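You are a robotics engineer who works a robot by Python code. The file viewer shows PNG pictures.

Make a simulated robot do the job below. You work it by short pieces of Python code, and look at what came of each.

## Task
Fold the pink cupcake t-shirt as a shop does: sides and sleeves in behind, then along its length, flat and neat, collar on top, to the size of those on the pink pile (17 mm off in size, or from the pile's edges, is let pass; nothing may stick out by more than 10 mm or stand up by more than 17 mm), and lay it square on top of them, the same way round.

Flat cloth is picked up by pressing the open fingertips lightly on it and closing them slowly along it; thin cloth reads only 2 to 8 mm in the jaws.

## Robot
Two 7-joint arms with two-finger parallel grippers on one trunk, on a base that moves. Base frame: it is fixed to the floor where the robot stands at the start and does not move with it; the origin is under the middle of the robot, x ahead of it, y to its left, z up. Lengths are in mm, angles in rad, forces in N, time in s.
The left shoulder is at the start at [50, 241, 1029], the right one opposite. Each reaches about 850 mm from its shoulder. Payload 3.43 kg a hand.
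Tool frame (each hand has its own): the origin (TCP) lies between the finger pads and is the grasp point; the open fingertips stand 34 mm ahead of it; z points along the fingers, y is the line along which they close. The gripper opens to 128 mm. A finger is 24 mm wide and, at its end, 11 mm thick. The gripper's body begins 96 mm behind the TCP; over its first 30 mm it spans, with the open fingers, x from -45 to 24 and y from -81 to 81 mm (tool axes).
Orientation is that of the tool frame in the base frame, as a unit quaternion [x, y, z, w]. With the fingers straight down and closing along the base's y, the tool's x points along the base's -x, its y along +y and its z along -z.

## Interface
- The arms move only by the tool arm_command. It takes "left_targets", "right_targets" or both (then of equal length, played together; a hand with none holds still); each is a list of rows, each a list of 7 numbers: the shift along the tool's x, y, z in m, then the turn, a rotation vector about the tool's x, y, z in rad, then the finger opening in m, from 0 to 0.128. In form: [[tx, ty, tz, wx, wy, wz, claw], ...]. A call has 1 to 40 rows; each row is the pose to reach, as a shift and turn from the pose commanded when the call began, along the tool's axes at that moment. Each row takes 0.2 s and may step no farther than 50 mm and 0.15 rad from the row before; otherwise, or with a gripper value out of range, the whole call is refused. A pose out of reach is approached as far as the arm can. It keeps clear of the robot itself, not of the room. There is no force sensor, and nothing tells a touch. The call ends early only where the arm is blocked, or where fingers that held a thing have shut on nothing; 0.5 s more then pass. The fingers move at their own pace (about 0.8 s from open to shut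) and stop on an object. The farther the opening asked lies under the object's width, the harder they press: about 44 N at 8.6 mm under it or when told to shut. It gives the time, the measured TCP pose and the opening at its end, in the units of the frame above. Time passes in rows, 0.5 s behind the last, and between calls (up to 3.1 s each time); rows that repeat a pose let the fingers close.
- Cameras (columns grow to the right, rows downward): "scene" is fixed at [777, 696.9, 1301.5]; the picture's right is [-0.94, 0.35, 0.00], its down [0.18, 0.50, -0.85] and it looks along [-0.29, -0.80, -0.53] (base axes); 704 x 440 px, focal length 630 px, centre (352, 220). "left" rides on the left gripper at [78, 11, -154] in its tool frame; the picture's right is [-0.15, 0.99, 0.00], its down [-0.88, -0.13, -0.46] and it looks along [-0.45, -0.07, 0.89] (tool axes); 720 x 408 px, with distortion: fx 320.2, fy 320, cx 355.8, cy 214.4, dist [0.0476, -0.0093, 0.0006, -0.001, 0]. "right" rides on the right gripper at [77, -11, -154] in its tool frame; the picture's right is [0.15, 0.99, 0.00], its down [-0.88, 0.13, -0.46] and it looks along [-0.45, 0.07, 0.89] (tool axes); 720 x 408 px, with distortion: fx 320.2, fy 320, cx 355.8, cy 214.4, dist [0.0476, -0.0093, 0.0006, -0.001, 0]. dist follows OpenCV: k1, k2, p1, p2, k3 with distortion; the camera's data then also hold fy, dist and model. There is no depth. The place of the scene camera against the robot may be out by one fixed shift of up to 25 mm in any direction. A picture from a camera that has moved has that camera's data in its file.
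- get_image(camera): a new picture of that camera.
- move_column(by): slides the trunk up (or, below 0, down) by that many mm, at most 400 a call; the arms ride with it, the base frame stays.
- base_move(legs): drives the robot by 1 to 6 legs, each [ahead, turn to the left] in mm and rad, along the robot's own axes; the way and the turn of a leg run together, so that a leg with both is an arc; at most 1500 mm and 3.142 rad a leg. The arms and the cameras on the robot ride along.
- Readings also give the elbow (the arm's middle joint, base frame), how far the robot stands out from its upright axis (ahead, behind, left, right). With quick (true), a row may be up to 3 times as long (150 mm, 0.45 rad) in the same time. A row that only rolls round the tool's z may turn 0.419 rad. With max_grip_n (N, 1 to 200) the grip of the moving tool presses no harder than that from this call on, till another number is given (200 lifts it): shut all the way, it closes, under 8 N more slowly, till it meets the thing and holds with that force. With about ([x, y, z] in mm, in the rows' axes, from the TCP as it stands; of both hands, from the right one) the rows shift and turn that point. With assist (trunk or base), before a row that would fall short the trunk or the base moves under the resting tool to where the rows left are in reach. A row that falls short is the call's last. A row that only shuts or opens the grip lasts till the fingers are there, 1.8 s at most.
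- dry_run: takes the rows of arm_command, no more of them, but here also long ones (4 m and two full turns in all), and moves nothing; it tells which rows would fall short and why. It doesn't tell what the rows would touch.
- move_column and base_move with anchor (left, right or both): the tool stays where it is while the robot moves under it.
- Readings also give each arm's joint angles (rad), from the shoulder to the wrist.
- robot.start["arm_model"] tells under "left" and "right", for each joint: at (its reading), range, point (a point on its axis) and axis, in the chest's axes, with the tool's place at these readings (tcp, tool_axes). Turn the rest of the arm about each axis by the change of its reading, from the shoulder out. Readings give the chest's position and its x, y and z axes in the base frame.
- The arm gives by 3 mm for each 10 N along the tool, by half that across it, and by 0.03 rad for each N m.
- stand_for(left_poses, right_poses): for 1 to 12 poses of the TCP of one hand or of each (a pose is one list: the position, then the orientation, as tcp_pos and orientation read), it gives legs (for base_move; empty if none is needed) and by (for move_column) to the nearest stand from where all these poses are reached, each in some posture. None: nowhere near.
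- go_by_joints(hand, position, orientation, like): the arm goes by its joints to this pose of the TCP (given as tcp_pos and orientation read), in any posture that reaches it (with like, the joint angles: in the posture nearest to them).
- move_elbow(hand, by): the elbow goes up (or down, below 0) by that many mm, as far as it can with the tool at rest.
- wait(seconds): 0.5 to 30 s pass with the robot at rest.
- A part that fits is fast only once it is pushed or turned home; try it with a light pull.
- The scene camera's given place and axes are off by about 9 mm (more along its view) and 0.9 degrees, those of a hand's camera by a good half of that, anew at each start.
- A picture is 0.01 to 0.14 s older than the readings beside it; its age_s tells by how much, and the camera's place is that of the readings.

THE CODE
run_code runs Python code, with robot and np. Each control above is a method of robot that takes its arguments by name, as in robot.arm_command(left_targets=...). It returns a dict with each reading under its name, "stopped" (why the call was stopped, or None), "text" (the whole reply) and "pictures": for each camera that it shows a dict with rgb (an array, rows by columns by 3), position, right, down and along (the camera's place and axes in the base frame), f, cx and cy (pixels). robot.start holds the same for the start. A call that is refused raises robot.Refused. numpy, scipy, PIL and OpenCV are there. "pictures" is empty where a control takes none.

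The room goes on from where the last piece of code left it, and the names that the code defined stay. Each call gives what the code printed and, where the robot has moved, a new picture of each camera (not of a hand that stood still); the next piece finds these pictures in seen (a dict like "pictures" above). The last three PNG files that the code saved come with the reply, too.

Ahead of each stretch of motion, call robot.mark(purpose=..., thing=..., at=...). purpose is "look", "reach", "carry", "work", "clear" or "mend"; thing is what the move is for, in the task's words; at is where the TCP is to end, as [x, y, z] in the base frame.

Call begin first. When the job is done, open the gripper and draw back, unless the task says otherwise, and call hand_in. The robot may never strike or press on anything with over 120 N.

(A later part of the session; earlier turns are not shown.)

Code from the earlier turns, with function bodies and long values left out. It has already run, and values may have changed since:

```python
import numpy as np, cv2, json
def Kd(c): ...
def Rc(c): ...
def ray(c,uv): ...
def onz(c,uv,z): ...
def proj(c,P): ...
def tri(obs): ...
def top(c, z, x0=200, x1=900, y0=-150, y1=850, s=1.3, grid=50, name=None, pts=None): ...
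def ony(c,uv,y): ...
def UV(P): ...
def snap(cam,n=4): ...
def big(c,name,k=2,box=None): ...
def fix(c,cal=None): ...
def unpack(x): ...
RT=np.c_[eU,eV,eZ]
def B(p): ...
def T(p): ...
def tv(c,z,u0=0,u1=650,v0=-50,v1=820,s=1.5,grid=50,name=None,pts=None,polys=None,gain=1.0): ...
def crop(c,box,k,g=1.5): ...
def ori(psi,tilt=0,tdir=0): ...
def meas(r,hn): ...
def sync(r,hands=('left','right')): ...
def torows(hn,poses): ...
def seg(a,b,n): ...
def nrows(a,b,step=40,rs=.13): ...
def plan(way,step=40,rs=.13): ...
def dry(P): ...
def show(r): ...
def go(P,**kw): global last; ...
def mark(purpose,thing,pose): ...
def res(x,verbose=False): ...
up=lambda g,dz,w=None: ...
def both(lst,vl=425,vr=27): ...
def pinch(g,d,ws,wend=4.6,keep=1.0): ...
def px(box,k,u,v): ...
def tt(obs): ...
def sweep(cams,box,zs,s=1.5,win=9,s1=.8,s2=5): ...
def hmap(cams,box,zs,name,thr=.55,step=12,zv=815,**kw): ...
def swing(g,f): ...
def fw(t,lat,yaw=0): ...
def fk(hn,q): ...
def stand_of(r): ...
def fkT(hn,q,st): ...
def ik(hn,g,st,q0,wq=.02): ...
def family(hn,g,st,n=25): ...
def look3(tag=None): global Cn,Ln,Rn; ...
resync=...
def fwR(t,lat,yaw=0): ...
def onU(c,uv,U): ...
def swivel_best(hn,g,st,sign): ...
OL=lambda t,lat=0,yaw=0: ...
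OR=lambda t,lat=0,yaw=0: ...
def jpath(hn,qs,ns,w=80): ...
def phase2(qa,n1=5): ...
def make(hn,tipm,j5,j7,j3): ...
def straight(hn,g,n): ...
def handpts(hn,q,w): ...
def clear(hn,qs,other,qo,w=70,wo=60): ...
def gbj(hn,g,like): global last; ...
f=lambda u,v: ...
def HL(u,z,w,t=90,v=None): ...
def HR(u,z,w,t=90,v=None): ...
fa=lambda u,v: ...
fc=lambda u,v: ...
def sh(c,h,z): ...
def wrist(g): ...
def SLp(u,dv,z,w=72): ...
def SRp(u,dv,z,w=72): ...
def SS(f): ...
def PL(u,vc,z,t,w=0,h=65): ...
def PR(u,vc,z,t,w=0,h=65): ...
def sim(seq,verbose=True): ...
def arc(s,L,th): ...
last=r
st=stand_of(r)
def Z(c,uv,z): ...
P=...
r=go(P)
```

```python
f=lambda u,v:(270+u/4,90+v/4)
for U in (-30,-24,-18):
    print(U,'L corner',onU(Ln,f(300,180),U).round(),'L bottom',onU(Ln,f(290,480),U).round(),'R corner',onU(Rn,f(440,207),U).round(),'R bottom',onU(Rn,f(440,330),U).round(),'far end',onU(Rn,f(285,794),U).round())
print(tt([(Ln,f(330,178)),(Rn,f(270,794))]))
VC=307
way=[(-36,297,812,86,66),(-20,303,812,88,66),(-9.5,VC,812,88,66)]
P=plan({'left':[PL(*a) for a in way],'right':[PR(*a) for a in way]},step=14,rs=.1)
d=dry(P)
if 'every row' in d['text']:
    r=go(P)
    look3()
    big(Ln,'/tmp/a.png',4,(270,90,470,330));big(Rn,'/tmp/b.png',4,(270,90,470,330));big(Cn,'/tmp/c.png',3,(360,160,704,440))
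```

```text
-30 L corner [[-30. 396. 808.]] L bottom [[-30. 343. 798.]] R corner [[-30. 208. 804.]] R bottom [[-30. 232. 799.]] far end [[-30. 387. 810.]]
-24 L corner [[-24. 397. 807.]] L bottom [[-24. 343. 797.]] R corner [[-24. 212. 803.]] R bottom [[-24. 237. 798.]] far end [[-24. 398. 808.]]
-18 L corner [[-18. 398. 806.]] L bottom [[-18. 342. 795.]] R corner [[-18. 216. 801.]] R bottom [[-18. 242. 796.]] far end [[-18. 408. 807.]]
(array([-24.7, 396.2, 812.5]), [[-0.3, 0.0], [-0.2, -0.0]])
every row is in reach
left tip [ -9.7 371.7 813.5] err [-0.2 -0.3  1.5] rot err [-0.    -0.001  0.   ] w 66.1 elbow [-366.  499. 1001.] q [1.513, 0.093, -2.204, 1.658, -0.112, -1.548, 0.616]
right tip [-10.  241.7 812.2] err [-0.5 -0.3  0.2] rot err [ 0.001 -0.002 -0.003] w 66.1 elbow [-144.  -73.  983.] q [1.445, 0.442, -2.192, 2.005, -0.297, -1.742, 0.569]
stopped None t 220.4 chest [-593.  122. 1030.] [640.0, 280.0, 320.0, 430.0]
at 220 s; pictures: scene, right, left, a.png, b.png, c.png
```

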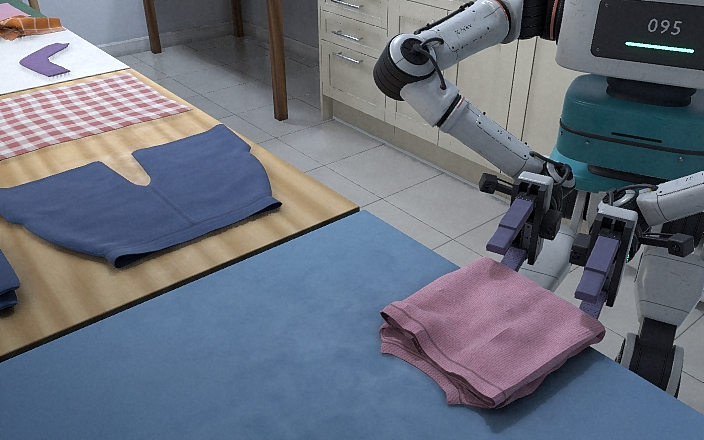

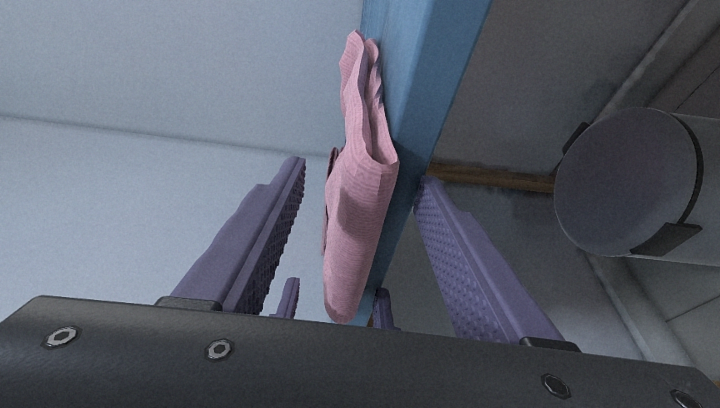

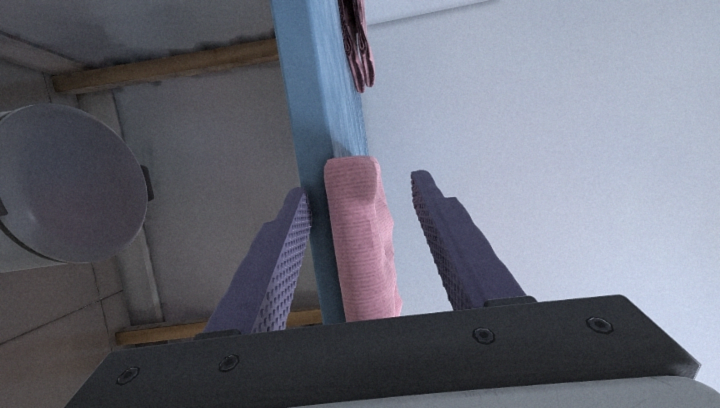

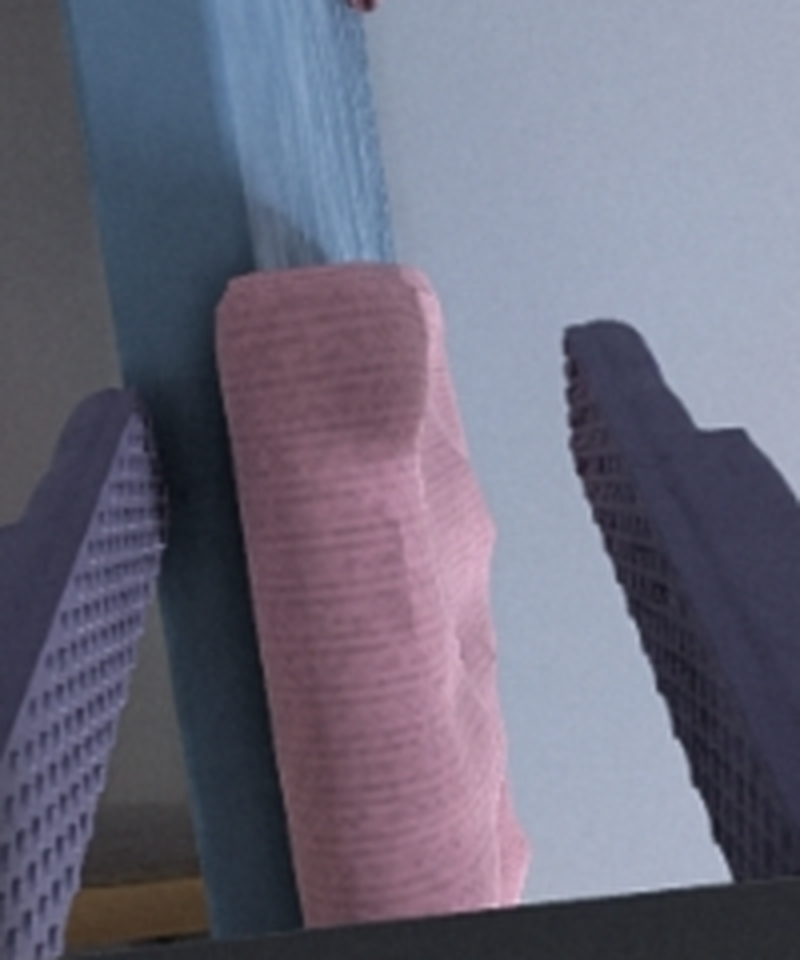

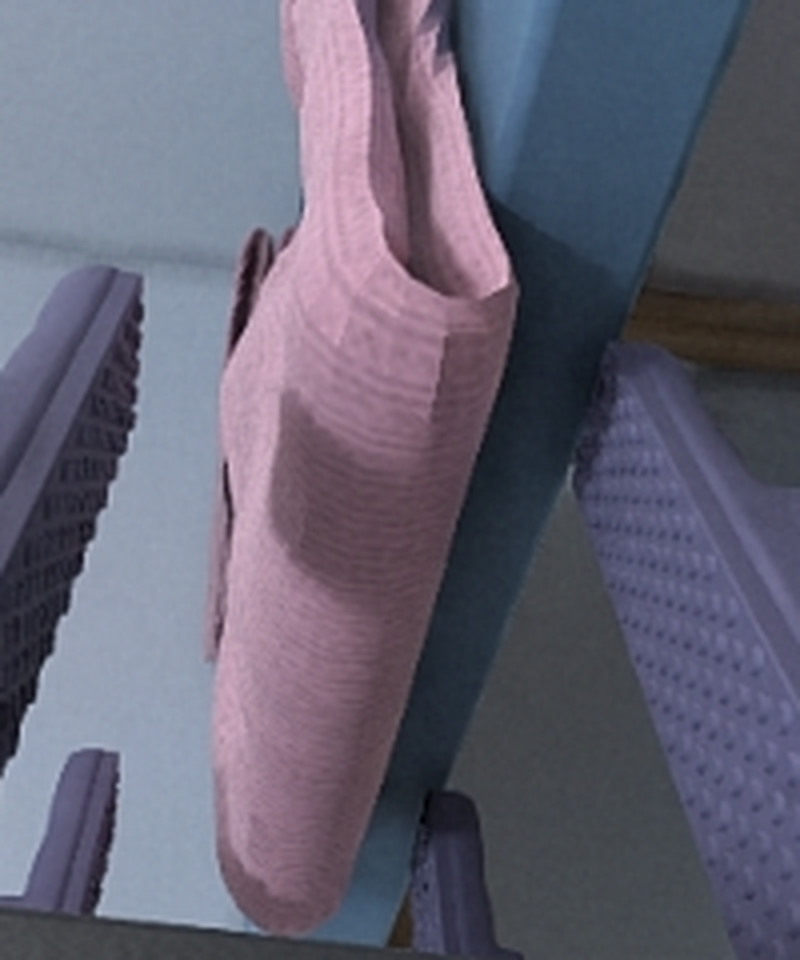

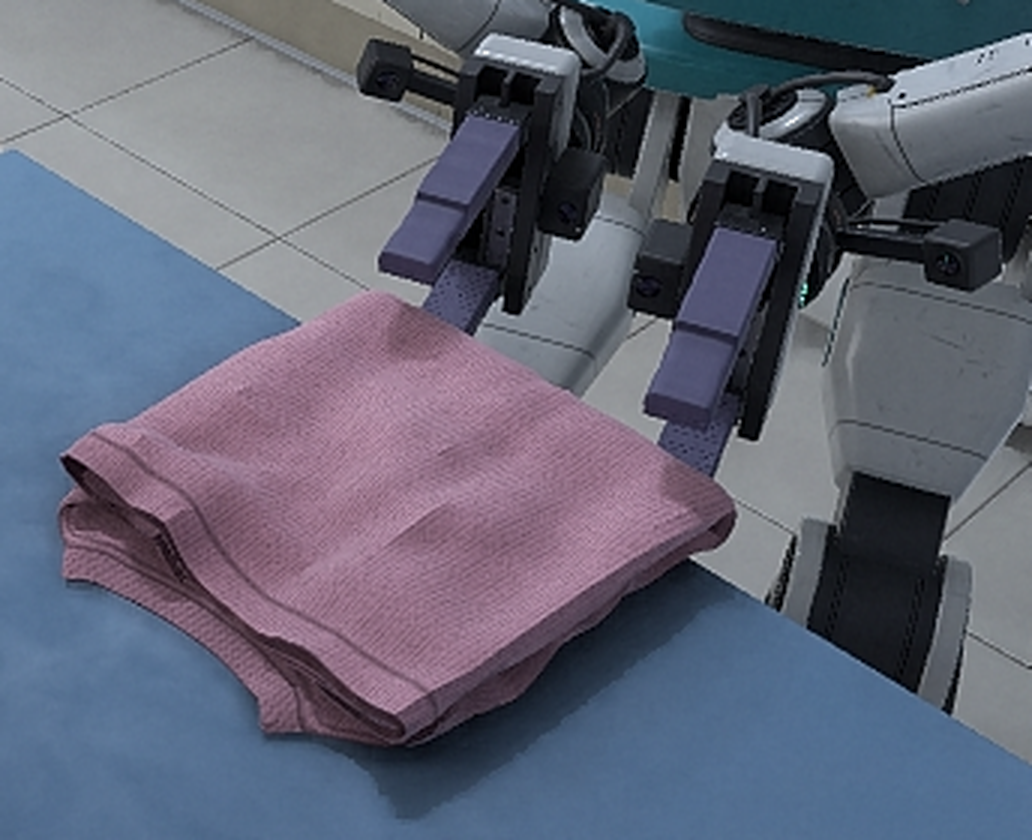

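```python
way=[(-9.5,VC,811,88,0),(-9.5,VC,810,88,0),(-9.5,VC,810,88,0),(-9.5,VC,811,88,0)]
P={'left':[PL(*a) for a in way],'right':[PR(*a) for a in way]}
r=go(P)
look3()
big(Cn,'/tmp/c.png',3,(360,160,704,440));big(Rn,'/tmp/b.png',4,(270,60,470,300))
way=[(-8,VC,828,83),(0,VC,865,70),(5,VC,905,57),(6,VC,945,46)]
P=plan({'left':[PL(*a) for a in way],'right':[PR(*a) for a in way]},step=18,rs=.09)
d=dry(P)
if 'every row' in d['text'] and min(r['left_width'],r['right_width'])>5:
    mark('carry','folded pink cupcake t-shirt',PL(452,642,858,44))
    r=go(P);look3();big(Cn,'/tmp/a.png',3,(360,60,704,440))
```

```text
left tip [-10.2 371.5 812.3] err [-0.7 -0.5  1.3] rot err [-0.    -0.001  0.   ] w 7.1 elbow [-366.  499. 1000.] q [1.511, 0.093, -2.204, 1.658, -0.113, -1.548, 0.616]
right tip [ -9.7 241.9 811.3] err [-0.2 -0.1  0.3] rot err [-0.     0.001 -0.004] w 7.1 elbow [-145.  -81.  971.] q [1.4, 0.468, -2.14, 2.004, -0.333, -1.724, 0.522]
stopped None t 222.8 chest [-593.  122. 1030.] [640.0, 280.0, 320.0, 430.0]
every row is in reach
left tip [  5.4 371.7 946.5] err [-0.6 -0.3  1.5] rot err [ 0.001 -0.007 -0.003] w 6.8 elbow [-387.  496. 1144.] q [1.96, 0.122, -1.777, 1.461, 1.105, -1.319, -0.394]
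right tip [  5.8 242.1 945.2] err [-0.2  0.1  0.2] rot err [ 0.004 -0.001  0.002] w 6.6 elbow [-155. -150. 1094.] q [1.826, 0.698, -1.566, 1.984, 0.997, -1.37, 0.044]
stopped None t 226.2 chest [-593.  122. 1030.] [660.0, 280.0, 320.0, 480.0]
at 231 s; pictures: scene, right, left, c.png, b.png, a.png
```

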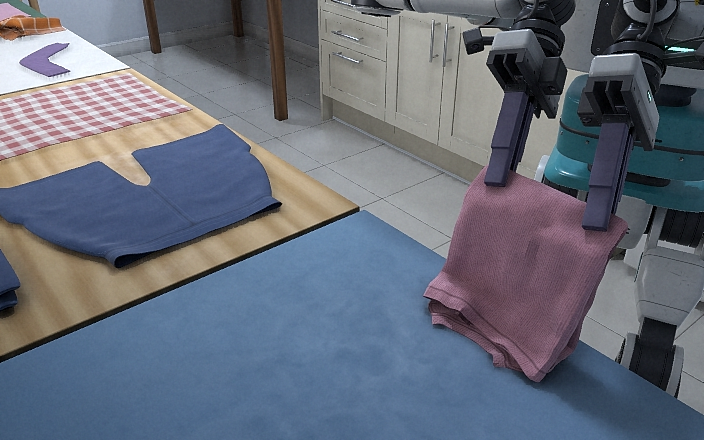

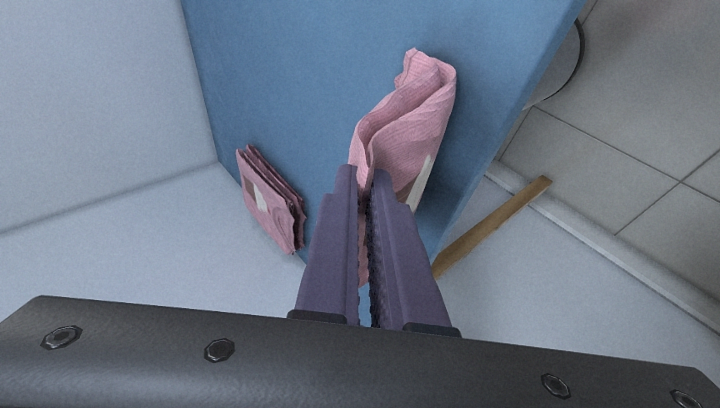

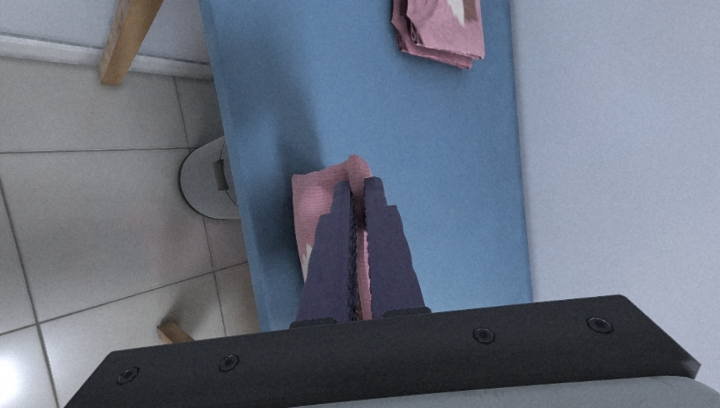

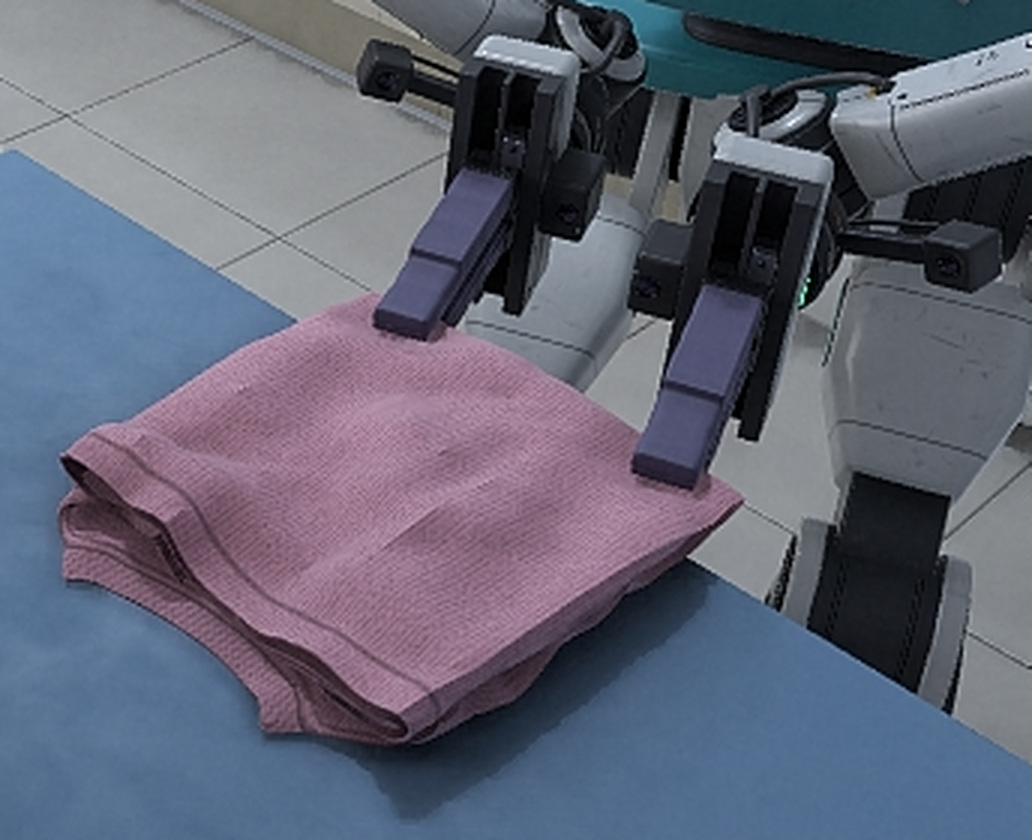

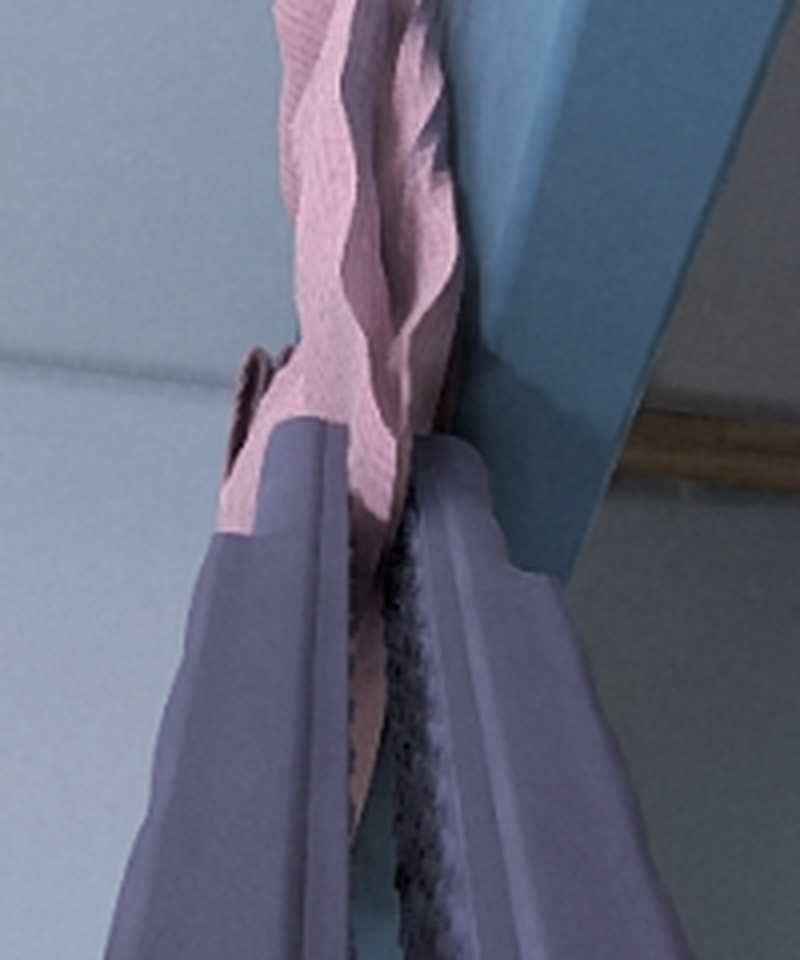

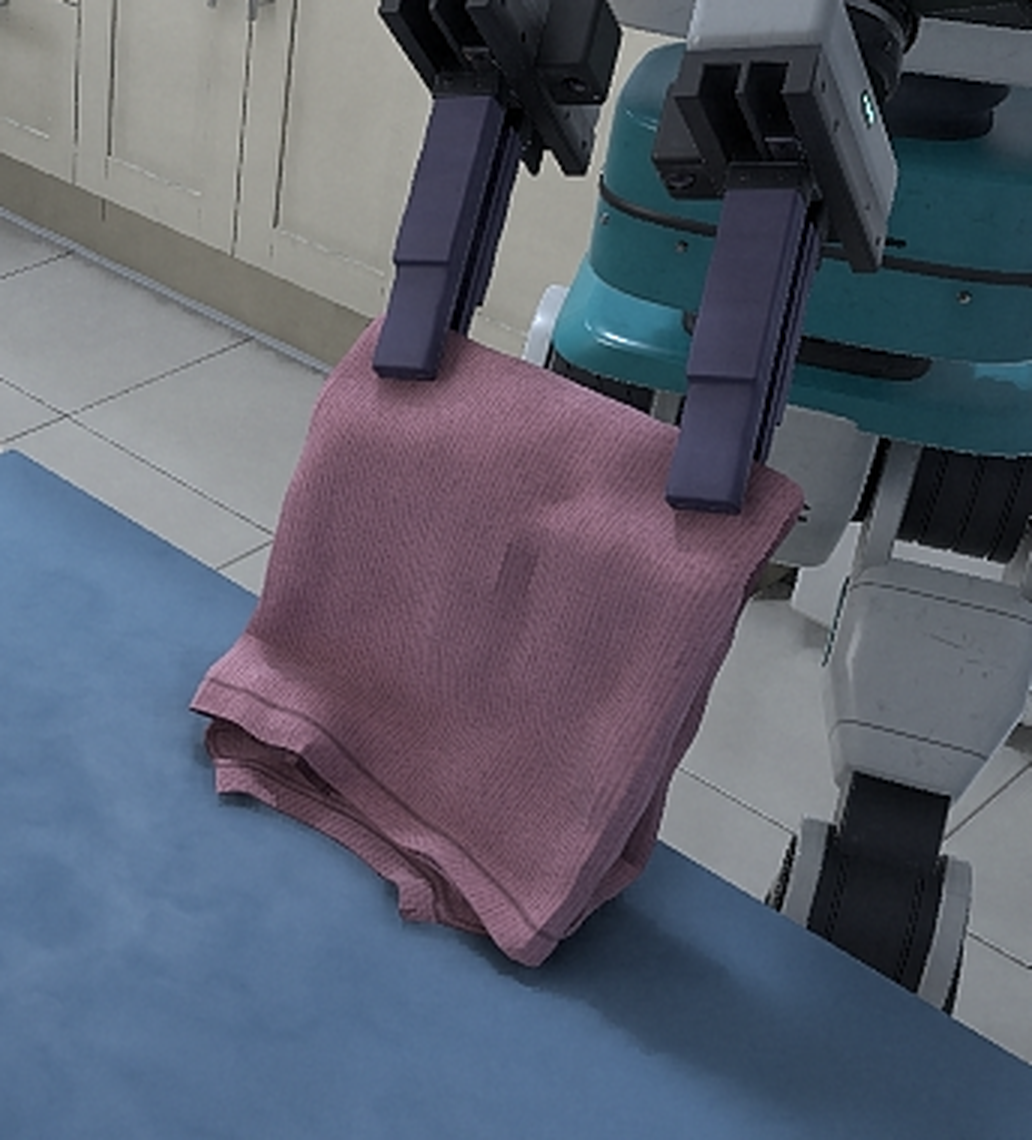

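```python
way=[(4,VC,990,37),(-3,VC,1030,31),(-10,VC,1060,29)]
P=plan({'left':[PL(*a) for a in way],'right':[PR(*a) for a in way]},step=16,rs=.09)
d=dry(P)
if 'every row' in d['text']:
    r=go(P);look3();big(Cn,'/tmp/c.png',3,(420,20,704,380));big(Ln,'/tmp/a.png',4,(270,60,470,300));big(Rn,'/tmp/b.png',4,(270,60,470,300))
```

```text
every row is in reach
left tip [ -10.5  371.4 1061. ] err [-0.5 -0.6  1. ] rot err [-0.002 -0.003 -0.002] w 6.6 elbow [-382.  421. 1188.] q [2.114, -0.103, -1.606, 0.829, 1.477, -1.616, -0.998]
right tip [ -10.8  241.9 1060.1] err [-0.8 -0.1  0.1] rot err [ 0.004 -0.001 -0.   ] w 6.6 elbow [-169. -121. 1154.] q [2.032, 0.574, -1.396, 1.552, 1.531, -1.56, -0.243]
stopped None t 236.2 chest [-593.  122. 1030.] [650.0, 280.0, 300.0, 460.0]
at 237 s; pictures: scene, right, left, c.png, a.png, b.png
```

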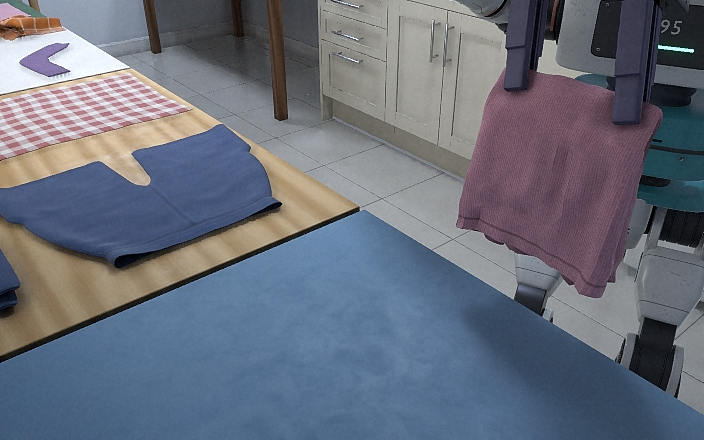

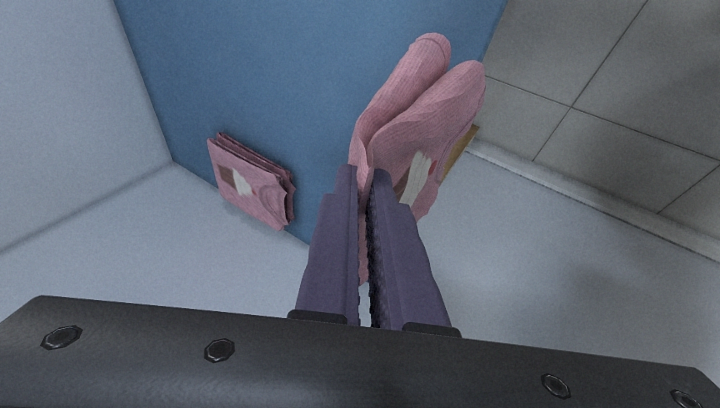

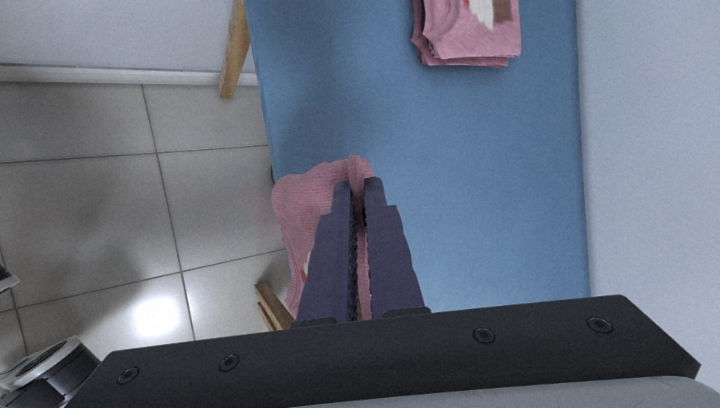

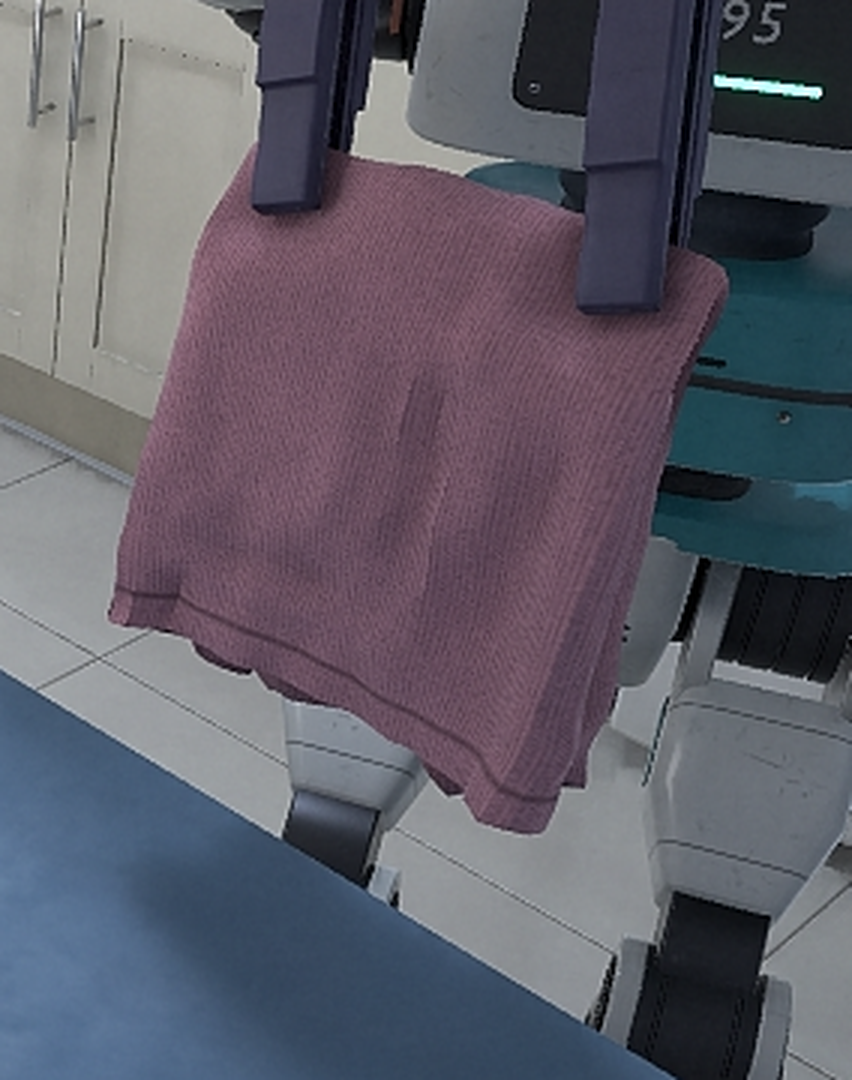

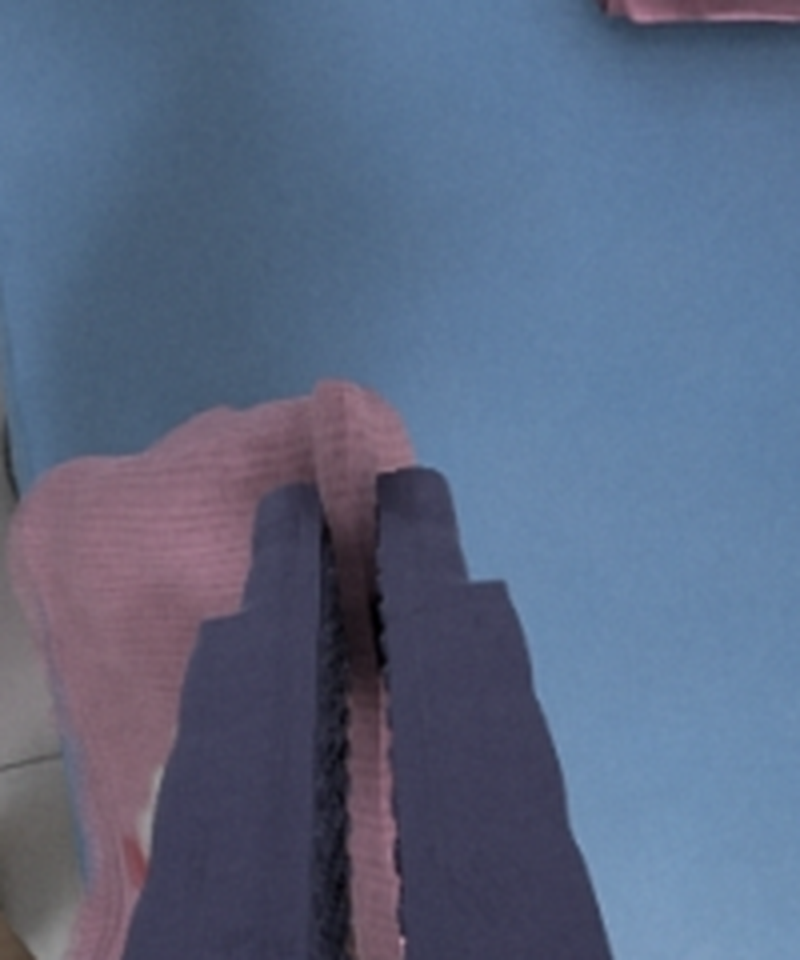

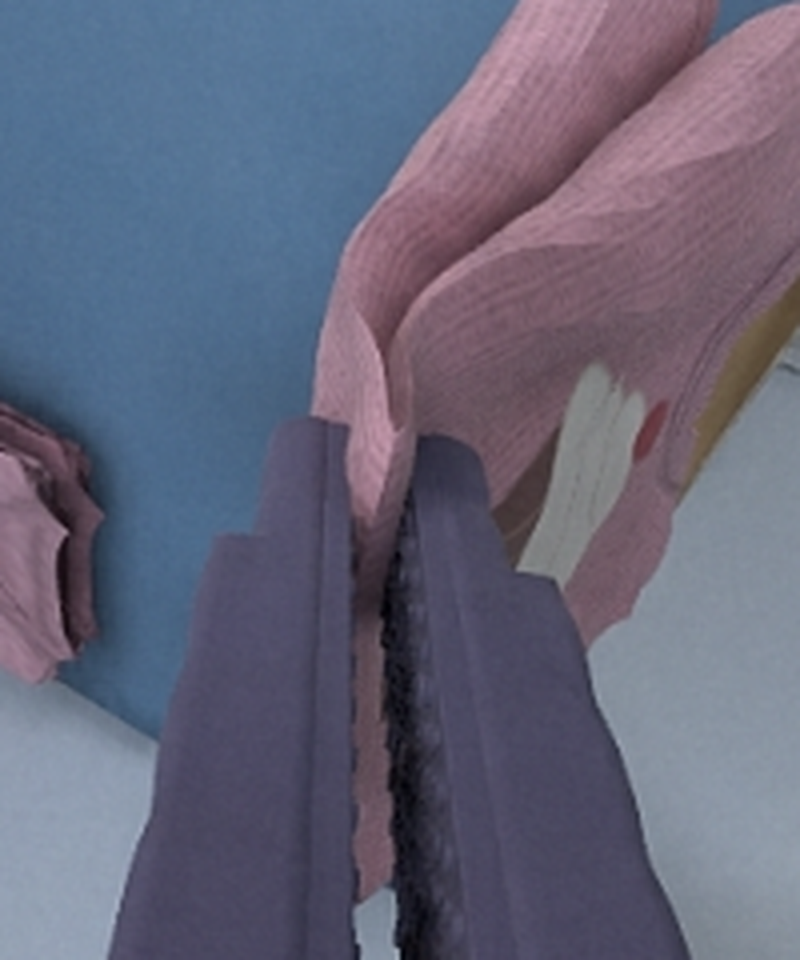

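```python
fc=lambda u,v:(420+u/3,20+v/3)
print('hem R',tt([(Cn,fc(112,618)),(Rn,(428,34))]))
for U in (-25,-10,5,20,35):
    print(U,'hemL',onU(Cn,fc(500,828),U).round(),'hemR',onU(Cn,fc(125,625),U).round(),'hem mid',onU(Cn,fc(330,708),U).round(),'collarL',onU(Cn,fc(462,797),U).round(),'shL',onU(Cn,fc(584,787),U).round(),'x1',onU(Cn,fc(245,672),U).round(),'x2',onU(Cn,fc(300,702),U).round())
print('shoulder L',tt([(Cn,fc(584,787)),(Ln,(273,190))]))
print('cherry',tt([(Rn,(433,167.5)),(Ln,(303.5,275))]))
big(Rn,'/tmp/b.png',5,(330,20,510,240));big(Ln,'/tmp/a.png',5,(255,140,400,330))
tv(Ln,832,200,520,500,780,s=3,grid=20,name='/tmp/c.png')
```

```text
hem R (array([ 33.6, 211.5, 883.5]), [[-0.4, -0.0], [0.2, 0.5]])
-25 hemL [[-25. 364. 836.]] hemR [[-25. 172. 837.]] hem mid [[-25. 283. 849.]] collarL [[-25. 347. 840.]] shL [[-25. 392. 871.]] x1 [[-25. 239. 845.]] x2 [[-25. 268. 845.]]
-10 hemL [[-10. 371. 847.]] hemR [[-10. 184. 849.]] hem mid [[-10. 292. 861.]] collarL [[-10. 354. 852.]] shL [[-10. 398. 882.]] x1 [[-10. 250. 857.]] x2 [[-10. 278. 856.]]
5 hemL [[  5. 378. 859.]] hemR [[  5. 196. 861.]] hem mid [[  5. 301. 872.]] collarL [[  5. 362. 864.]] shL [[  5. 404. 893.]] x1 [[  5. 260. 869.]] x2 [[  5. 287. 868.]]
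20 hemL [[ 20. 385. 871.]] hemR [[ 20. 208. 873.]] hem mid [[ 20. 310. 884.]] collarL [[ 20. 369. 876.]] shL [[ 20. 411. 904.]] x1 [[ 20. 270. 880.]] x2 [[ 20. 297. 880.]]
35 hemL [[ 35. 392. 883.]] hemR [[ 35. 220. 885.]] hem mid [[ 35. 319. 895.]] collarL [[ 35. 376. 887.]] shL [[ 35. 417. 915.]] x1 [[ 35. 280. 892.]] x2 [[ 35. 306. 891.]]
shoulder L (array([-25.2, 386.4, 870.1]), [[-4.5, -1.6], [-2.2, -3.7]])
cherry (array([-23.9, 295.1, 941. ]), [[-0.7, -0.2], [-0.6, 0.2]])
at 237 s; pictures: b.png, a.png, c.png
```

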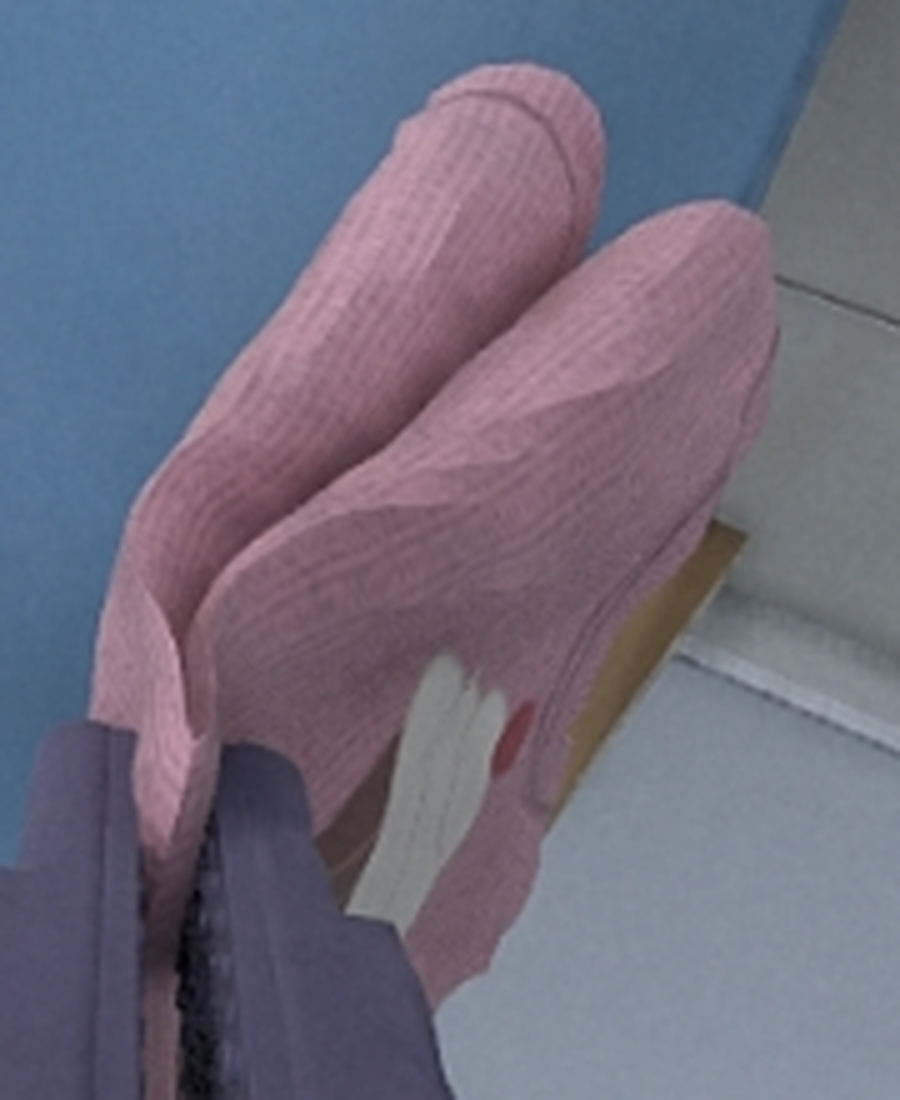

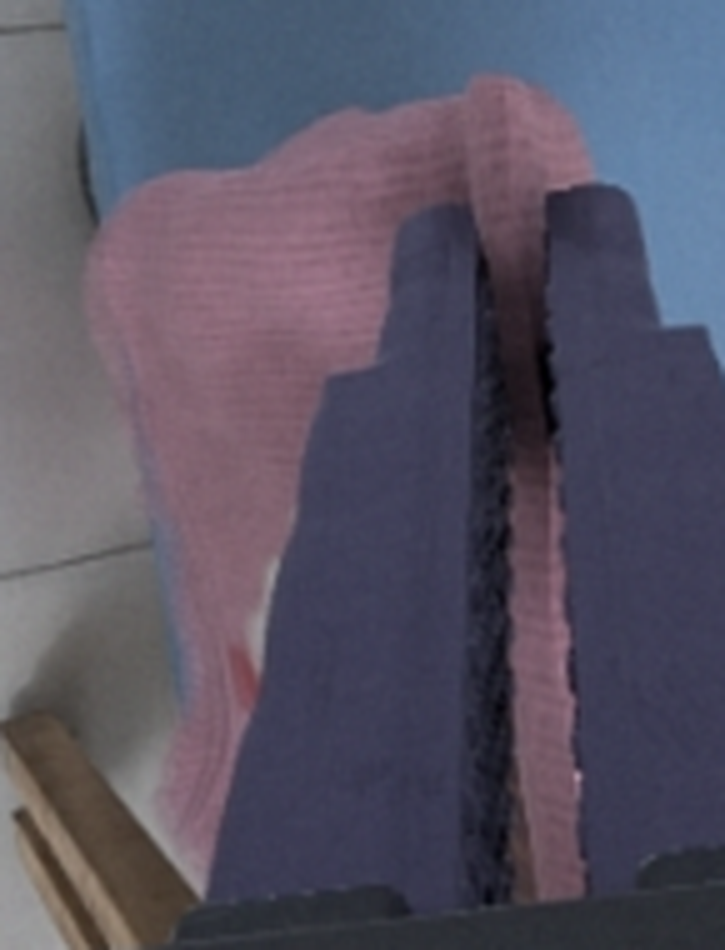

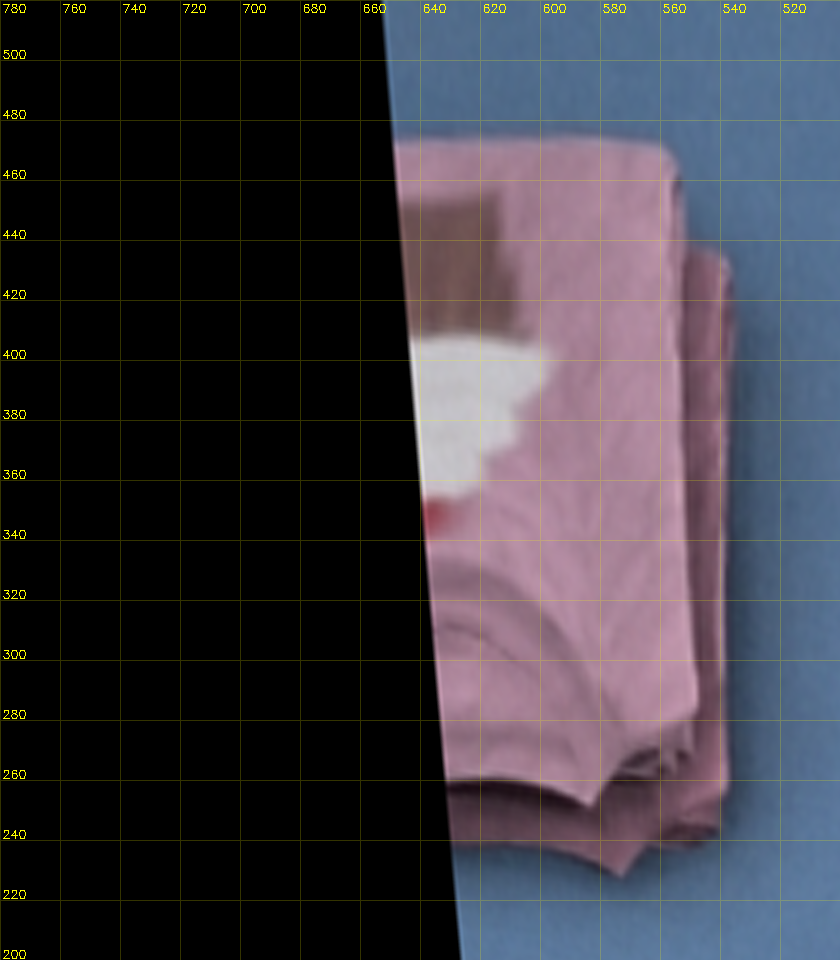

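```python
st=stand_of(last);print(st,arc(st,392,5))
mark('carry','folded pink cupcake t-shirt',PL(452,642,858,44))
r=robot.base_move(legs=[[392,float(np.radians(5))]]);last=r
resync();show(r);st=stand_of(r);print(st,r['stopped'])
look3()
tv(Ln,832,200,520,480,780,s=3,grid=20,name='/tmp/a.png');tv(Rn,832,200,520,480,780,s=3,grid=20,name='/tmp/b.png')
```

```text
(array([-592.74690395,  122.38266978, 1030.5       ]), np.float64(23.619732744718284)) (array([-240.89118134,  294.90529736, 1030.5       ]), np.float64(28.619732744718284))
left tip [ 319.9  599.6 1061.1] err [0. 0. 0.] rot err [0. 0. 0.] w 6.6 elbow [ -55.  615. 1188.] q [2.114, -0.103, -1.606, 0.831, 1.475, -1.616, -0.998]
right tip [ 331.9  470.6 1059.8] err [0. 0. 0.] rot err [0. 0. 0.] w 6.6 elbow [ 208.   94. 1154.] q [2.03, 0.576, -1.396, 1.553, 1.529, -1.559, -0.241]
stopped None t 240.2 chest [-237.  298. 1030.] [650.0, 280.0, 300.0, 460.0]
(array([-236.92832704,  297.66173393, 1030.5       ]), np.float64(28.91737289099378)) None
at 242 s; pictures: scene, right, left, a.png, b.png
```

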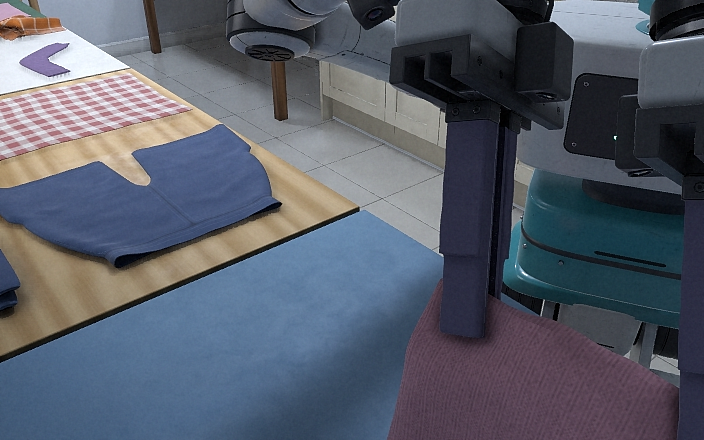

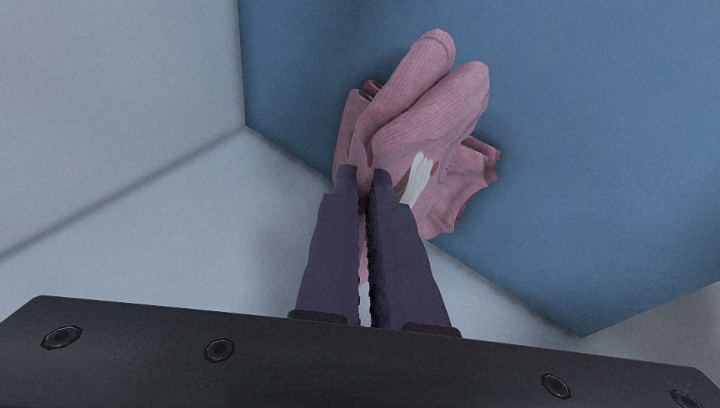

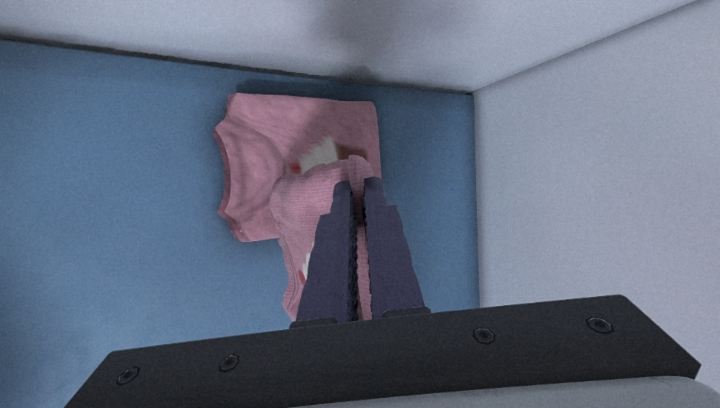

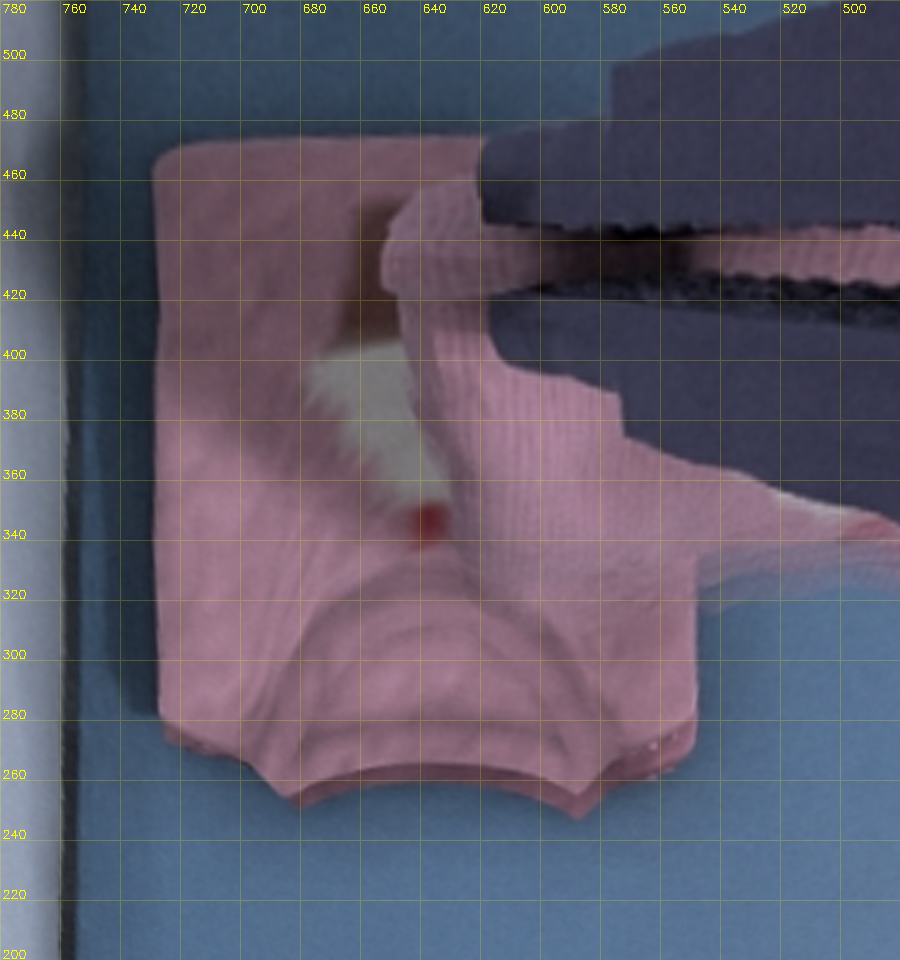

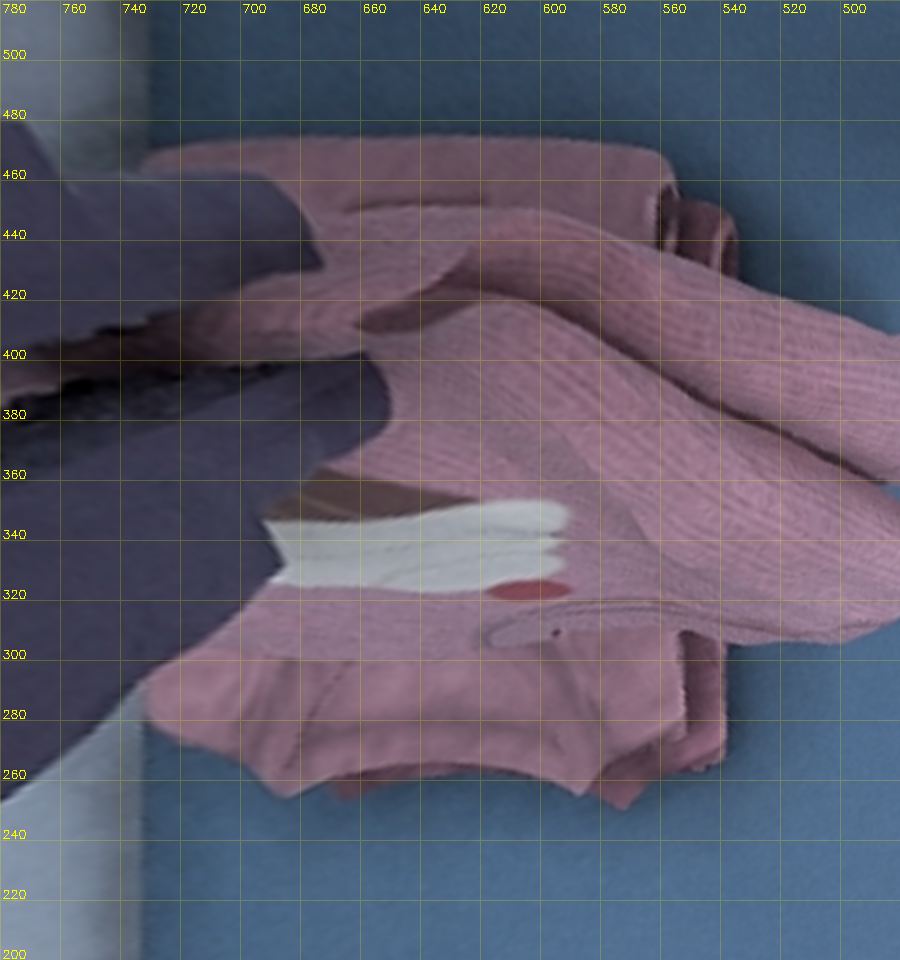

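```python
print('pickup: collar',Z(Cn,(432.7,325),803),Z(Cn,(494,365),803),'hem',Z(Cn,(424.3,296.7),830),Z(Cn,(538,382),825))
VP=642
way=[(275,595,1058,17),(238,VP,1050,8)]
P=plan({'left':[PL(*a) for a in way],'right':[PR(*a) for a in way]},step=16,rs=.07)
print(len(P['left']))
q=np.array(last['left_joint angles'])
for g in P['left']:
    q,e1,e2=ik('left',g,st,q);pts=fkT('left',q,st)[2];print(np.round(g[0]),np.round(q,2),round(e1,1),np.round(pts[3]),round(np.linalg.norm(pts[5]-pts[1])))
d=dry(P)
if 'every row' in d['text']:
    r=go(P);robot.wait(seconds=0.5);look3()
    big(Rn,'/tmp/b.png',4,(240,0,540,260));big(Ln,'/tmp/a.png',4,(240,60,540,330))
```

```text
pickup: collar [[119. 258. 803.]] [[116. 347. 803.]] hem [[114. 237. 830.]] [[121. 404. 825.]]
10
[ 312.  610. 1061.] [ 2.11 -0.08 -1.6   0.83  1.49 -1.64 -1.05] 0.0 [ -57.  621. 1189.] 574
[ 305.  620. 1060.] [ 2.11 -0.06 -1.6   0.83  1.51 -1.66 -1.09] 0.0 [ -60.  627. 1189.] 575
[ 297.  630. 1060.] [ 2.11 -0.04 -1.6   0.82  1.52 -1.68 -1.14] 0.0 [ -62.  632. 1189.] 575
[ 290.  640. 1059.] [ 2.11 -0.02 -1.6   0.81  1.53 -1.7  -1.19] 0.0 [ -64.  637. 1189.] 576
[ 282.  650. 1059.] [ 2.11 -0.01 -1.6   0.8   1.54 -1.73 -1.24] 0.0 [ -66.  642. 1189.] 577
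[ 275.  660. 1058.] [ 2.11  0.   -1.6   0.79  1.55 -1.75 -1.29] 0.0 [ -67.  645. 1189.] 579
[ 266.  672. 1056.] [ 2.11  0.02 -1.6   0.77  1.56 -1.78 -1.33] 0.0 [ -69.  649. 1189.] 580
[ 256.  684. 1054.] [ 2.1   0.03 -1.61  0.76  1.56 -1.81 -1.37] 0.0 [ -70.  652. 1188.] 582
[ 247.  695. 1052.] [ 2.1   0.04 -1.62  0.74  1.57 -1.84 -1.41] 0.0 [ -71.  655. 1187.] 583
[ 238.  707. 1050.] [ 2.1   0.05 -1.63  0.72  1.57 -1.86 -1.45] 0.0 [ -72.  658. 1186.] 585
every row is in reach
left tip [ 236.9  706.9 1050.1] err [-1.1 -0.1  0.1] rot err [ 0.006 -0.001  0.002] w 6.6 elbow [ -72.  660. 1186.] q [2.1, 0.052, -1.627, 0.733, 1.564, -1.866, -1.44]
right tip [ 237.6  576.6 1050.8] err [-0.4 -0.4  0.8] rot err [ 0.002 -0.002  0.001] w 6.5 elbow [ 182.  215. 1168.] q [2.019, 0.171, -1.351, 1.115, 1.738, -1.658, -0.066]
stopped None t 244.7 chest [-237.  298. 1030.] [640.0, 280.0, 300.0, 340.0]
at 246 s; pictures: scene, right, left, b.png, a.png
```

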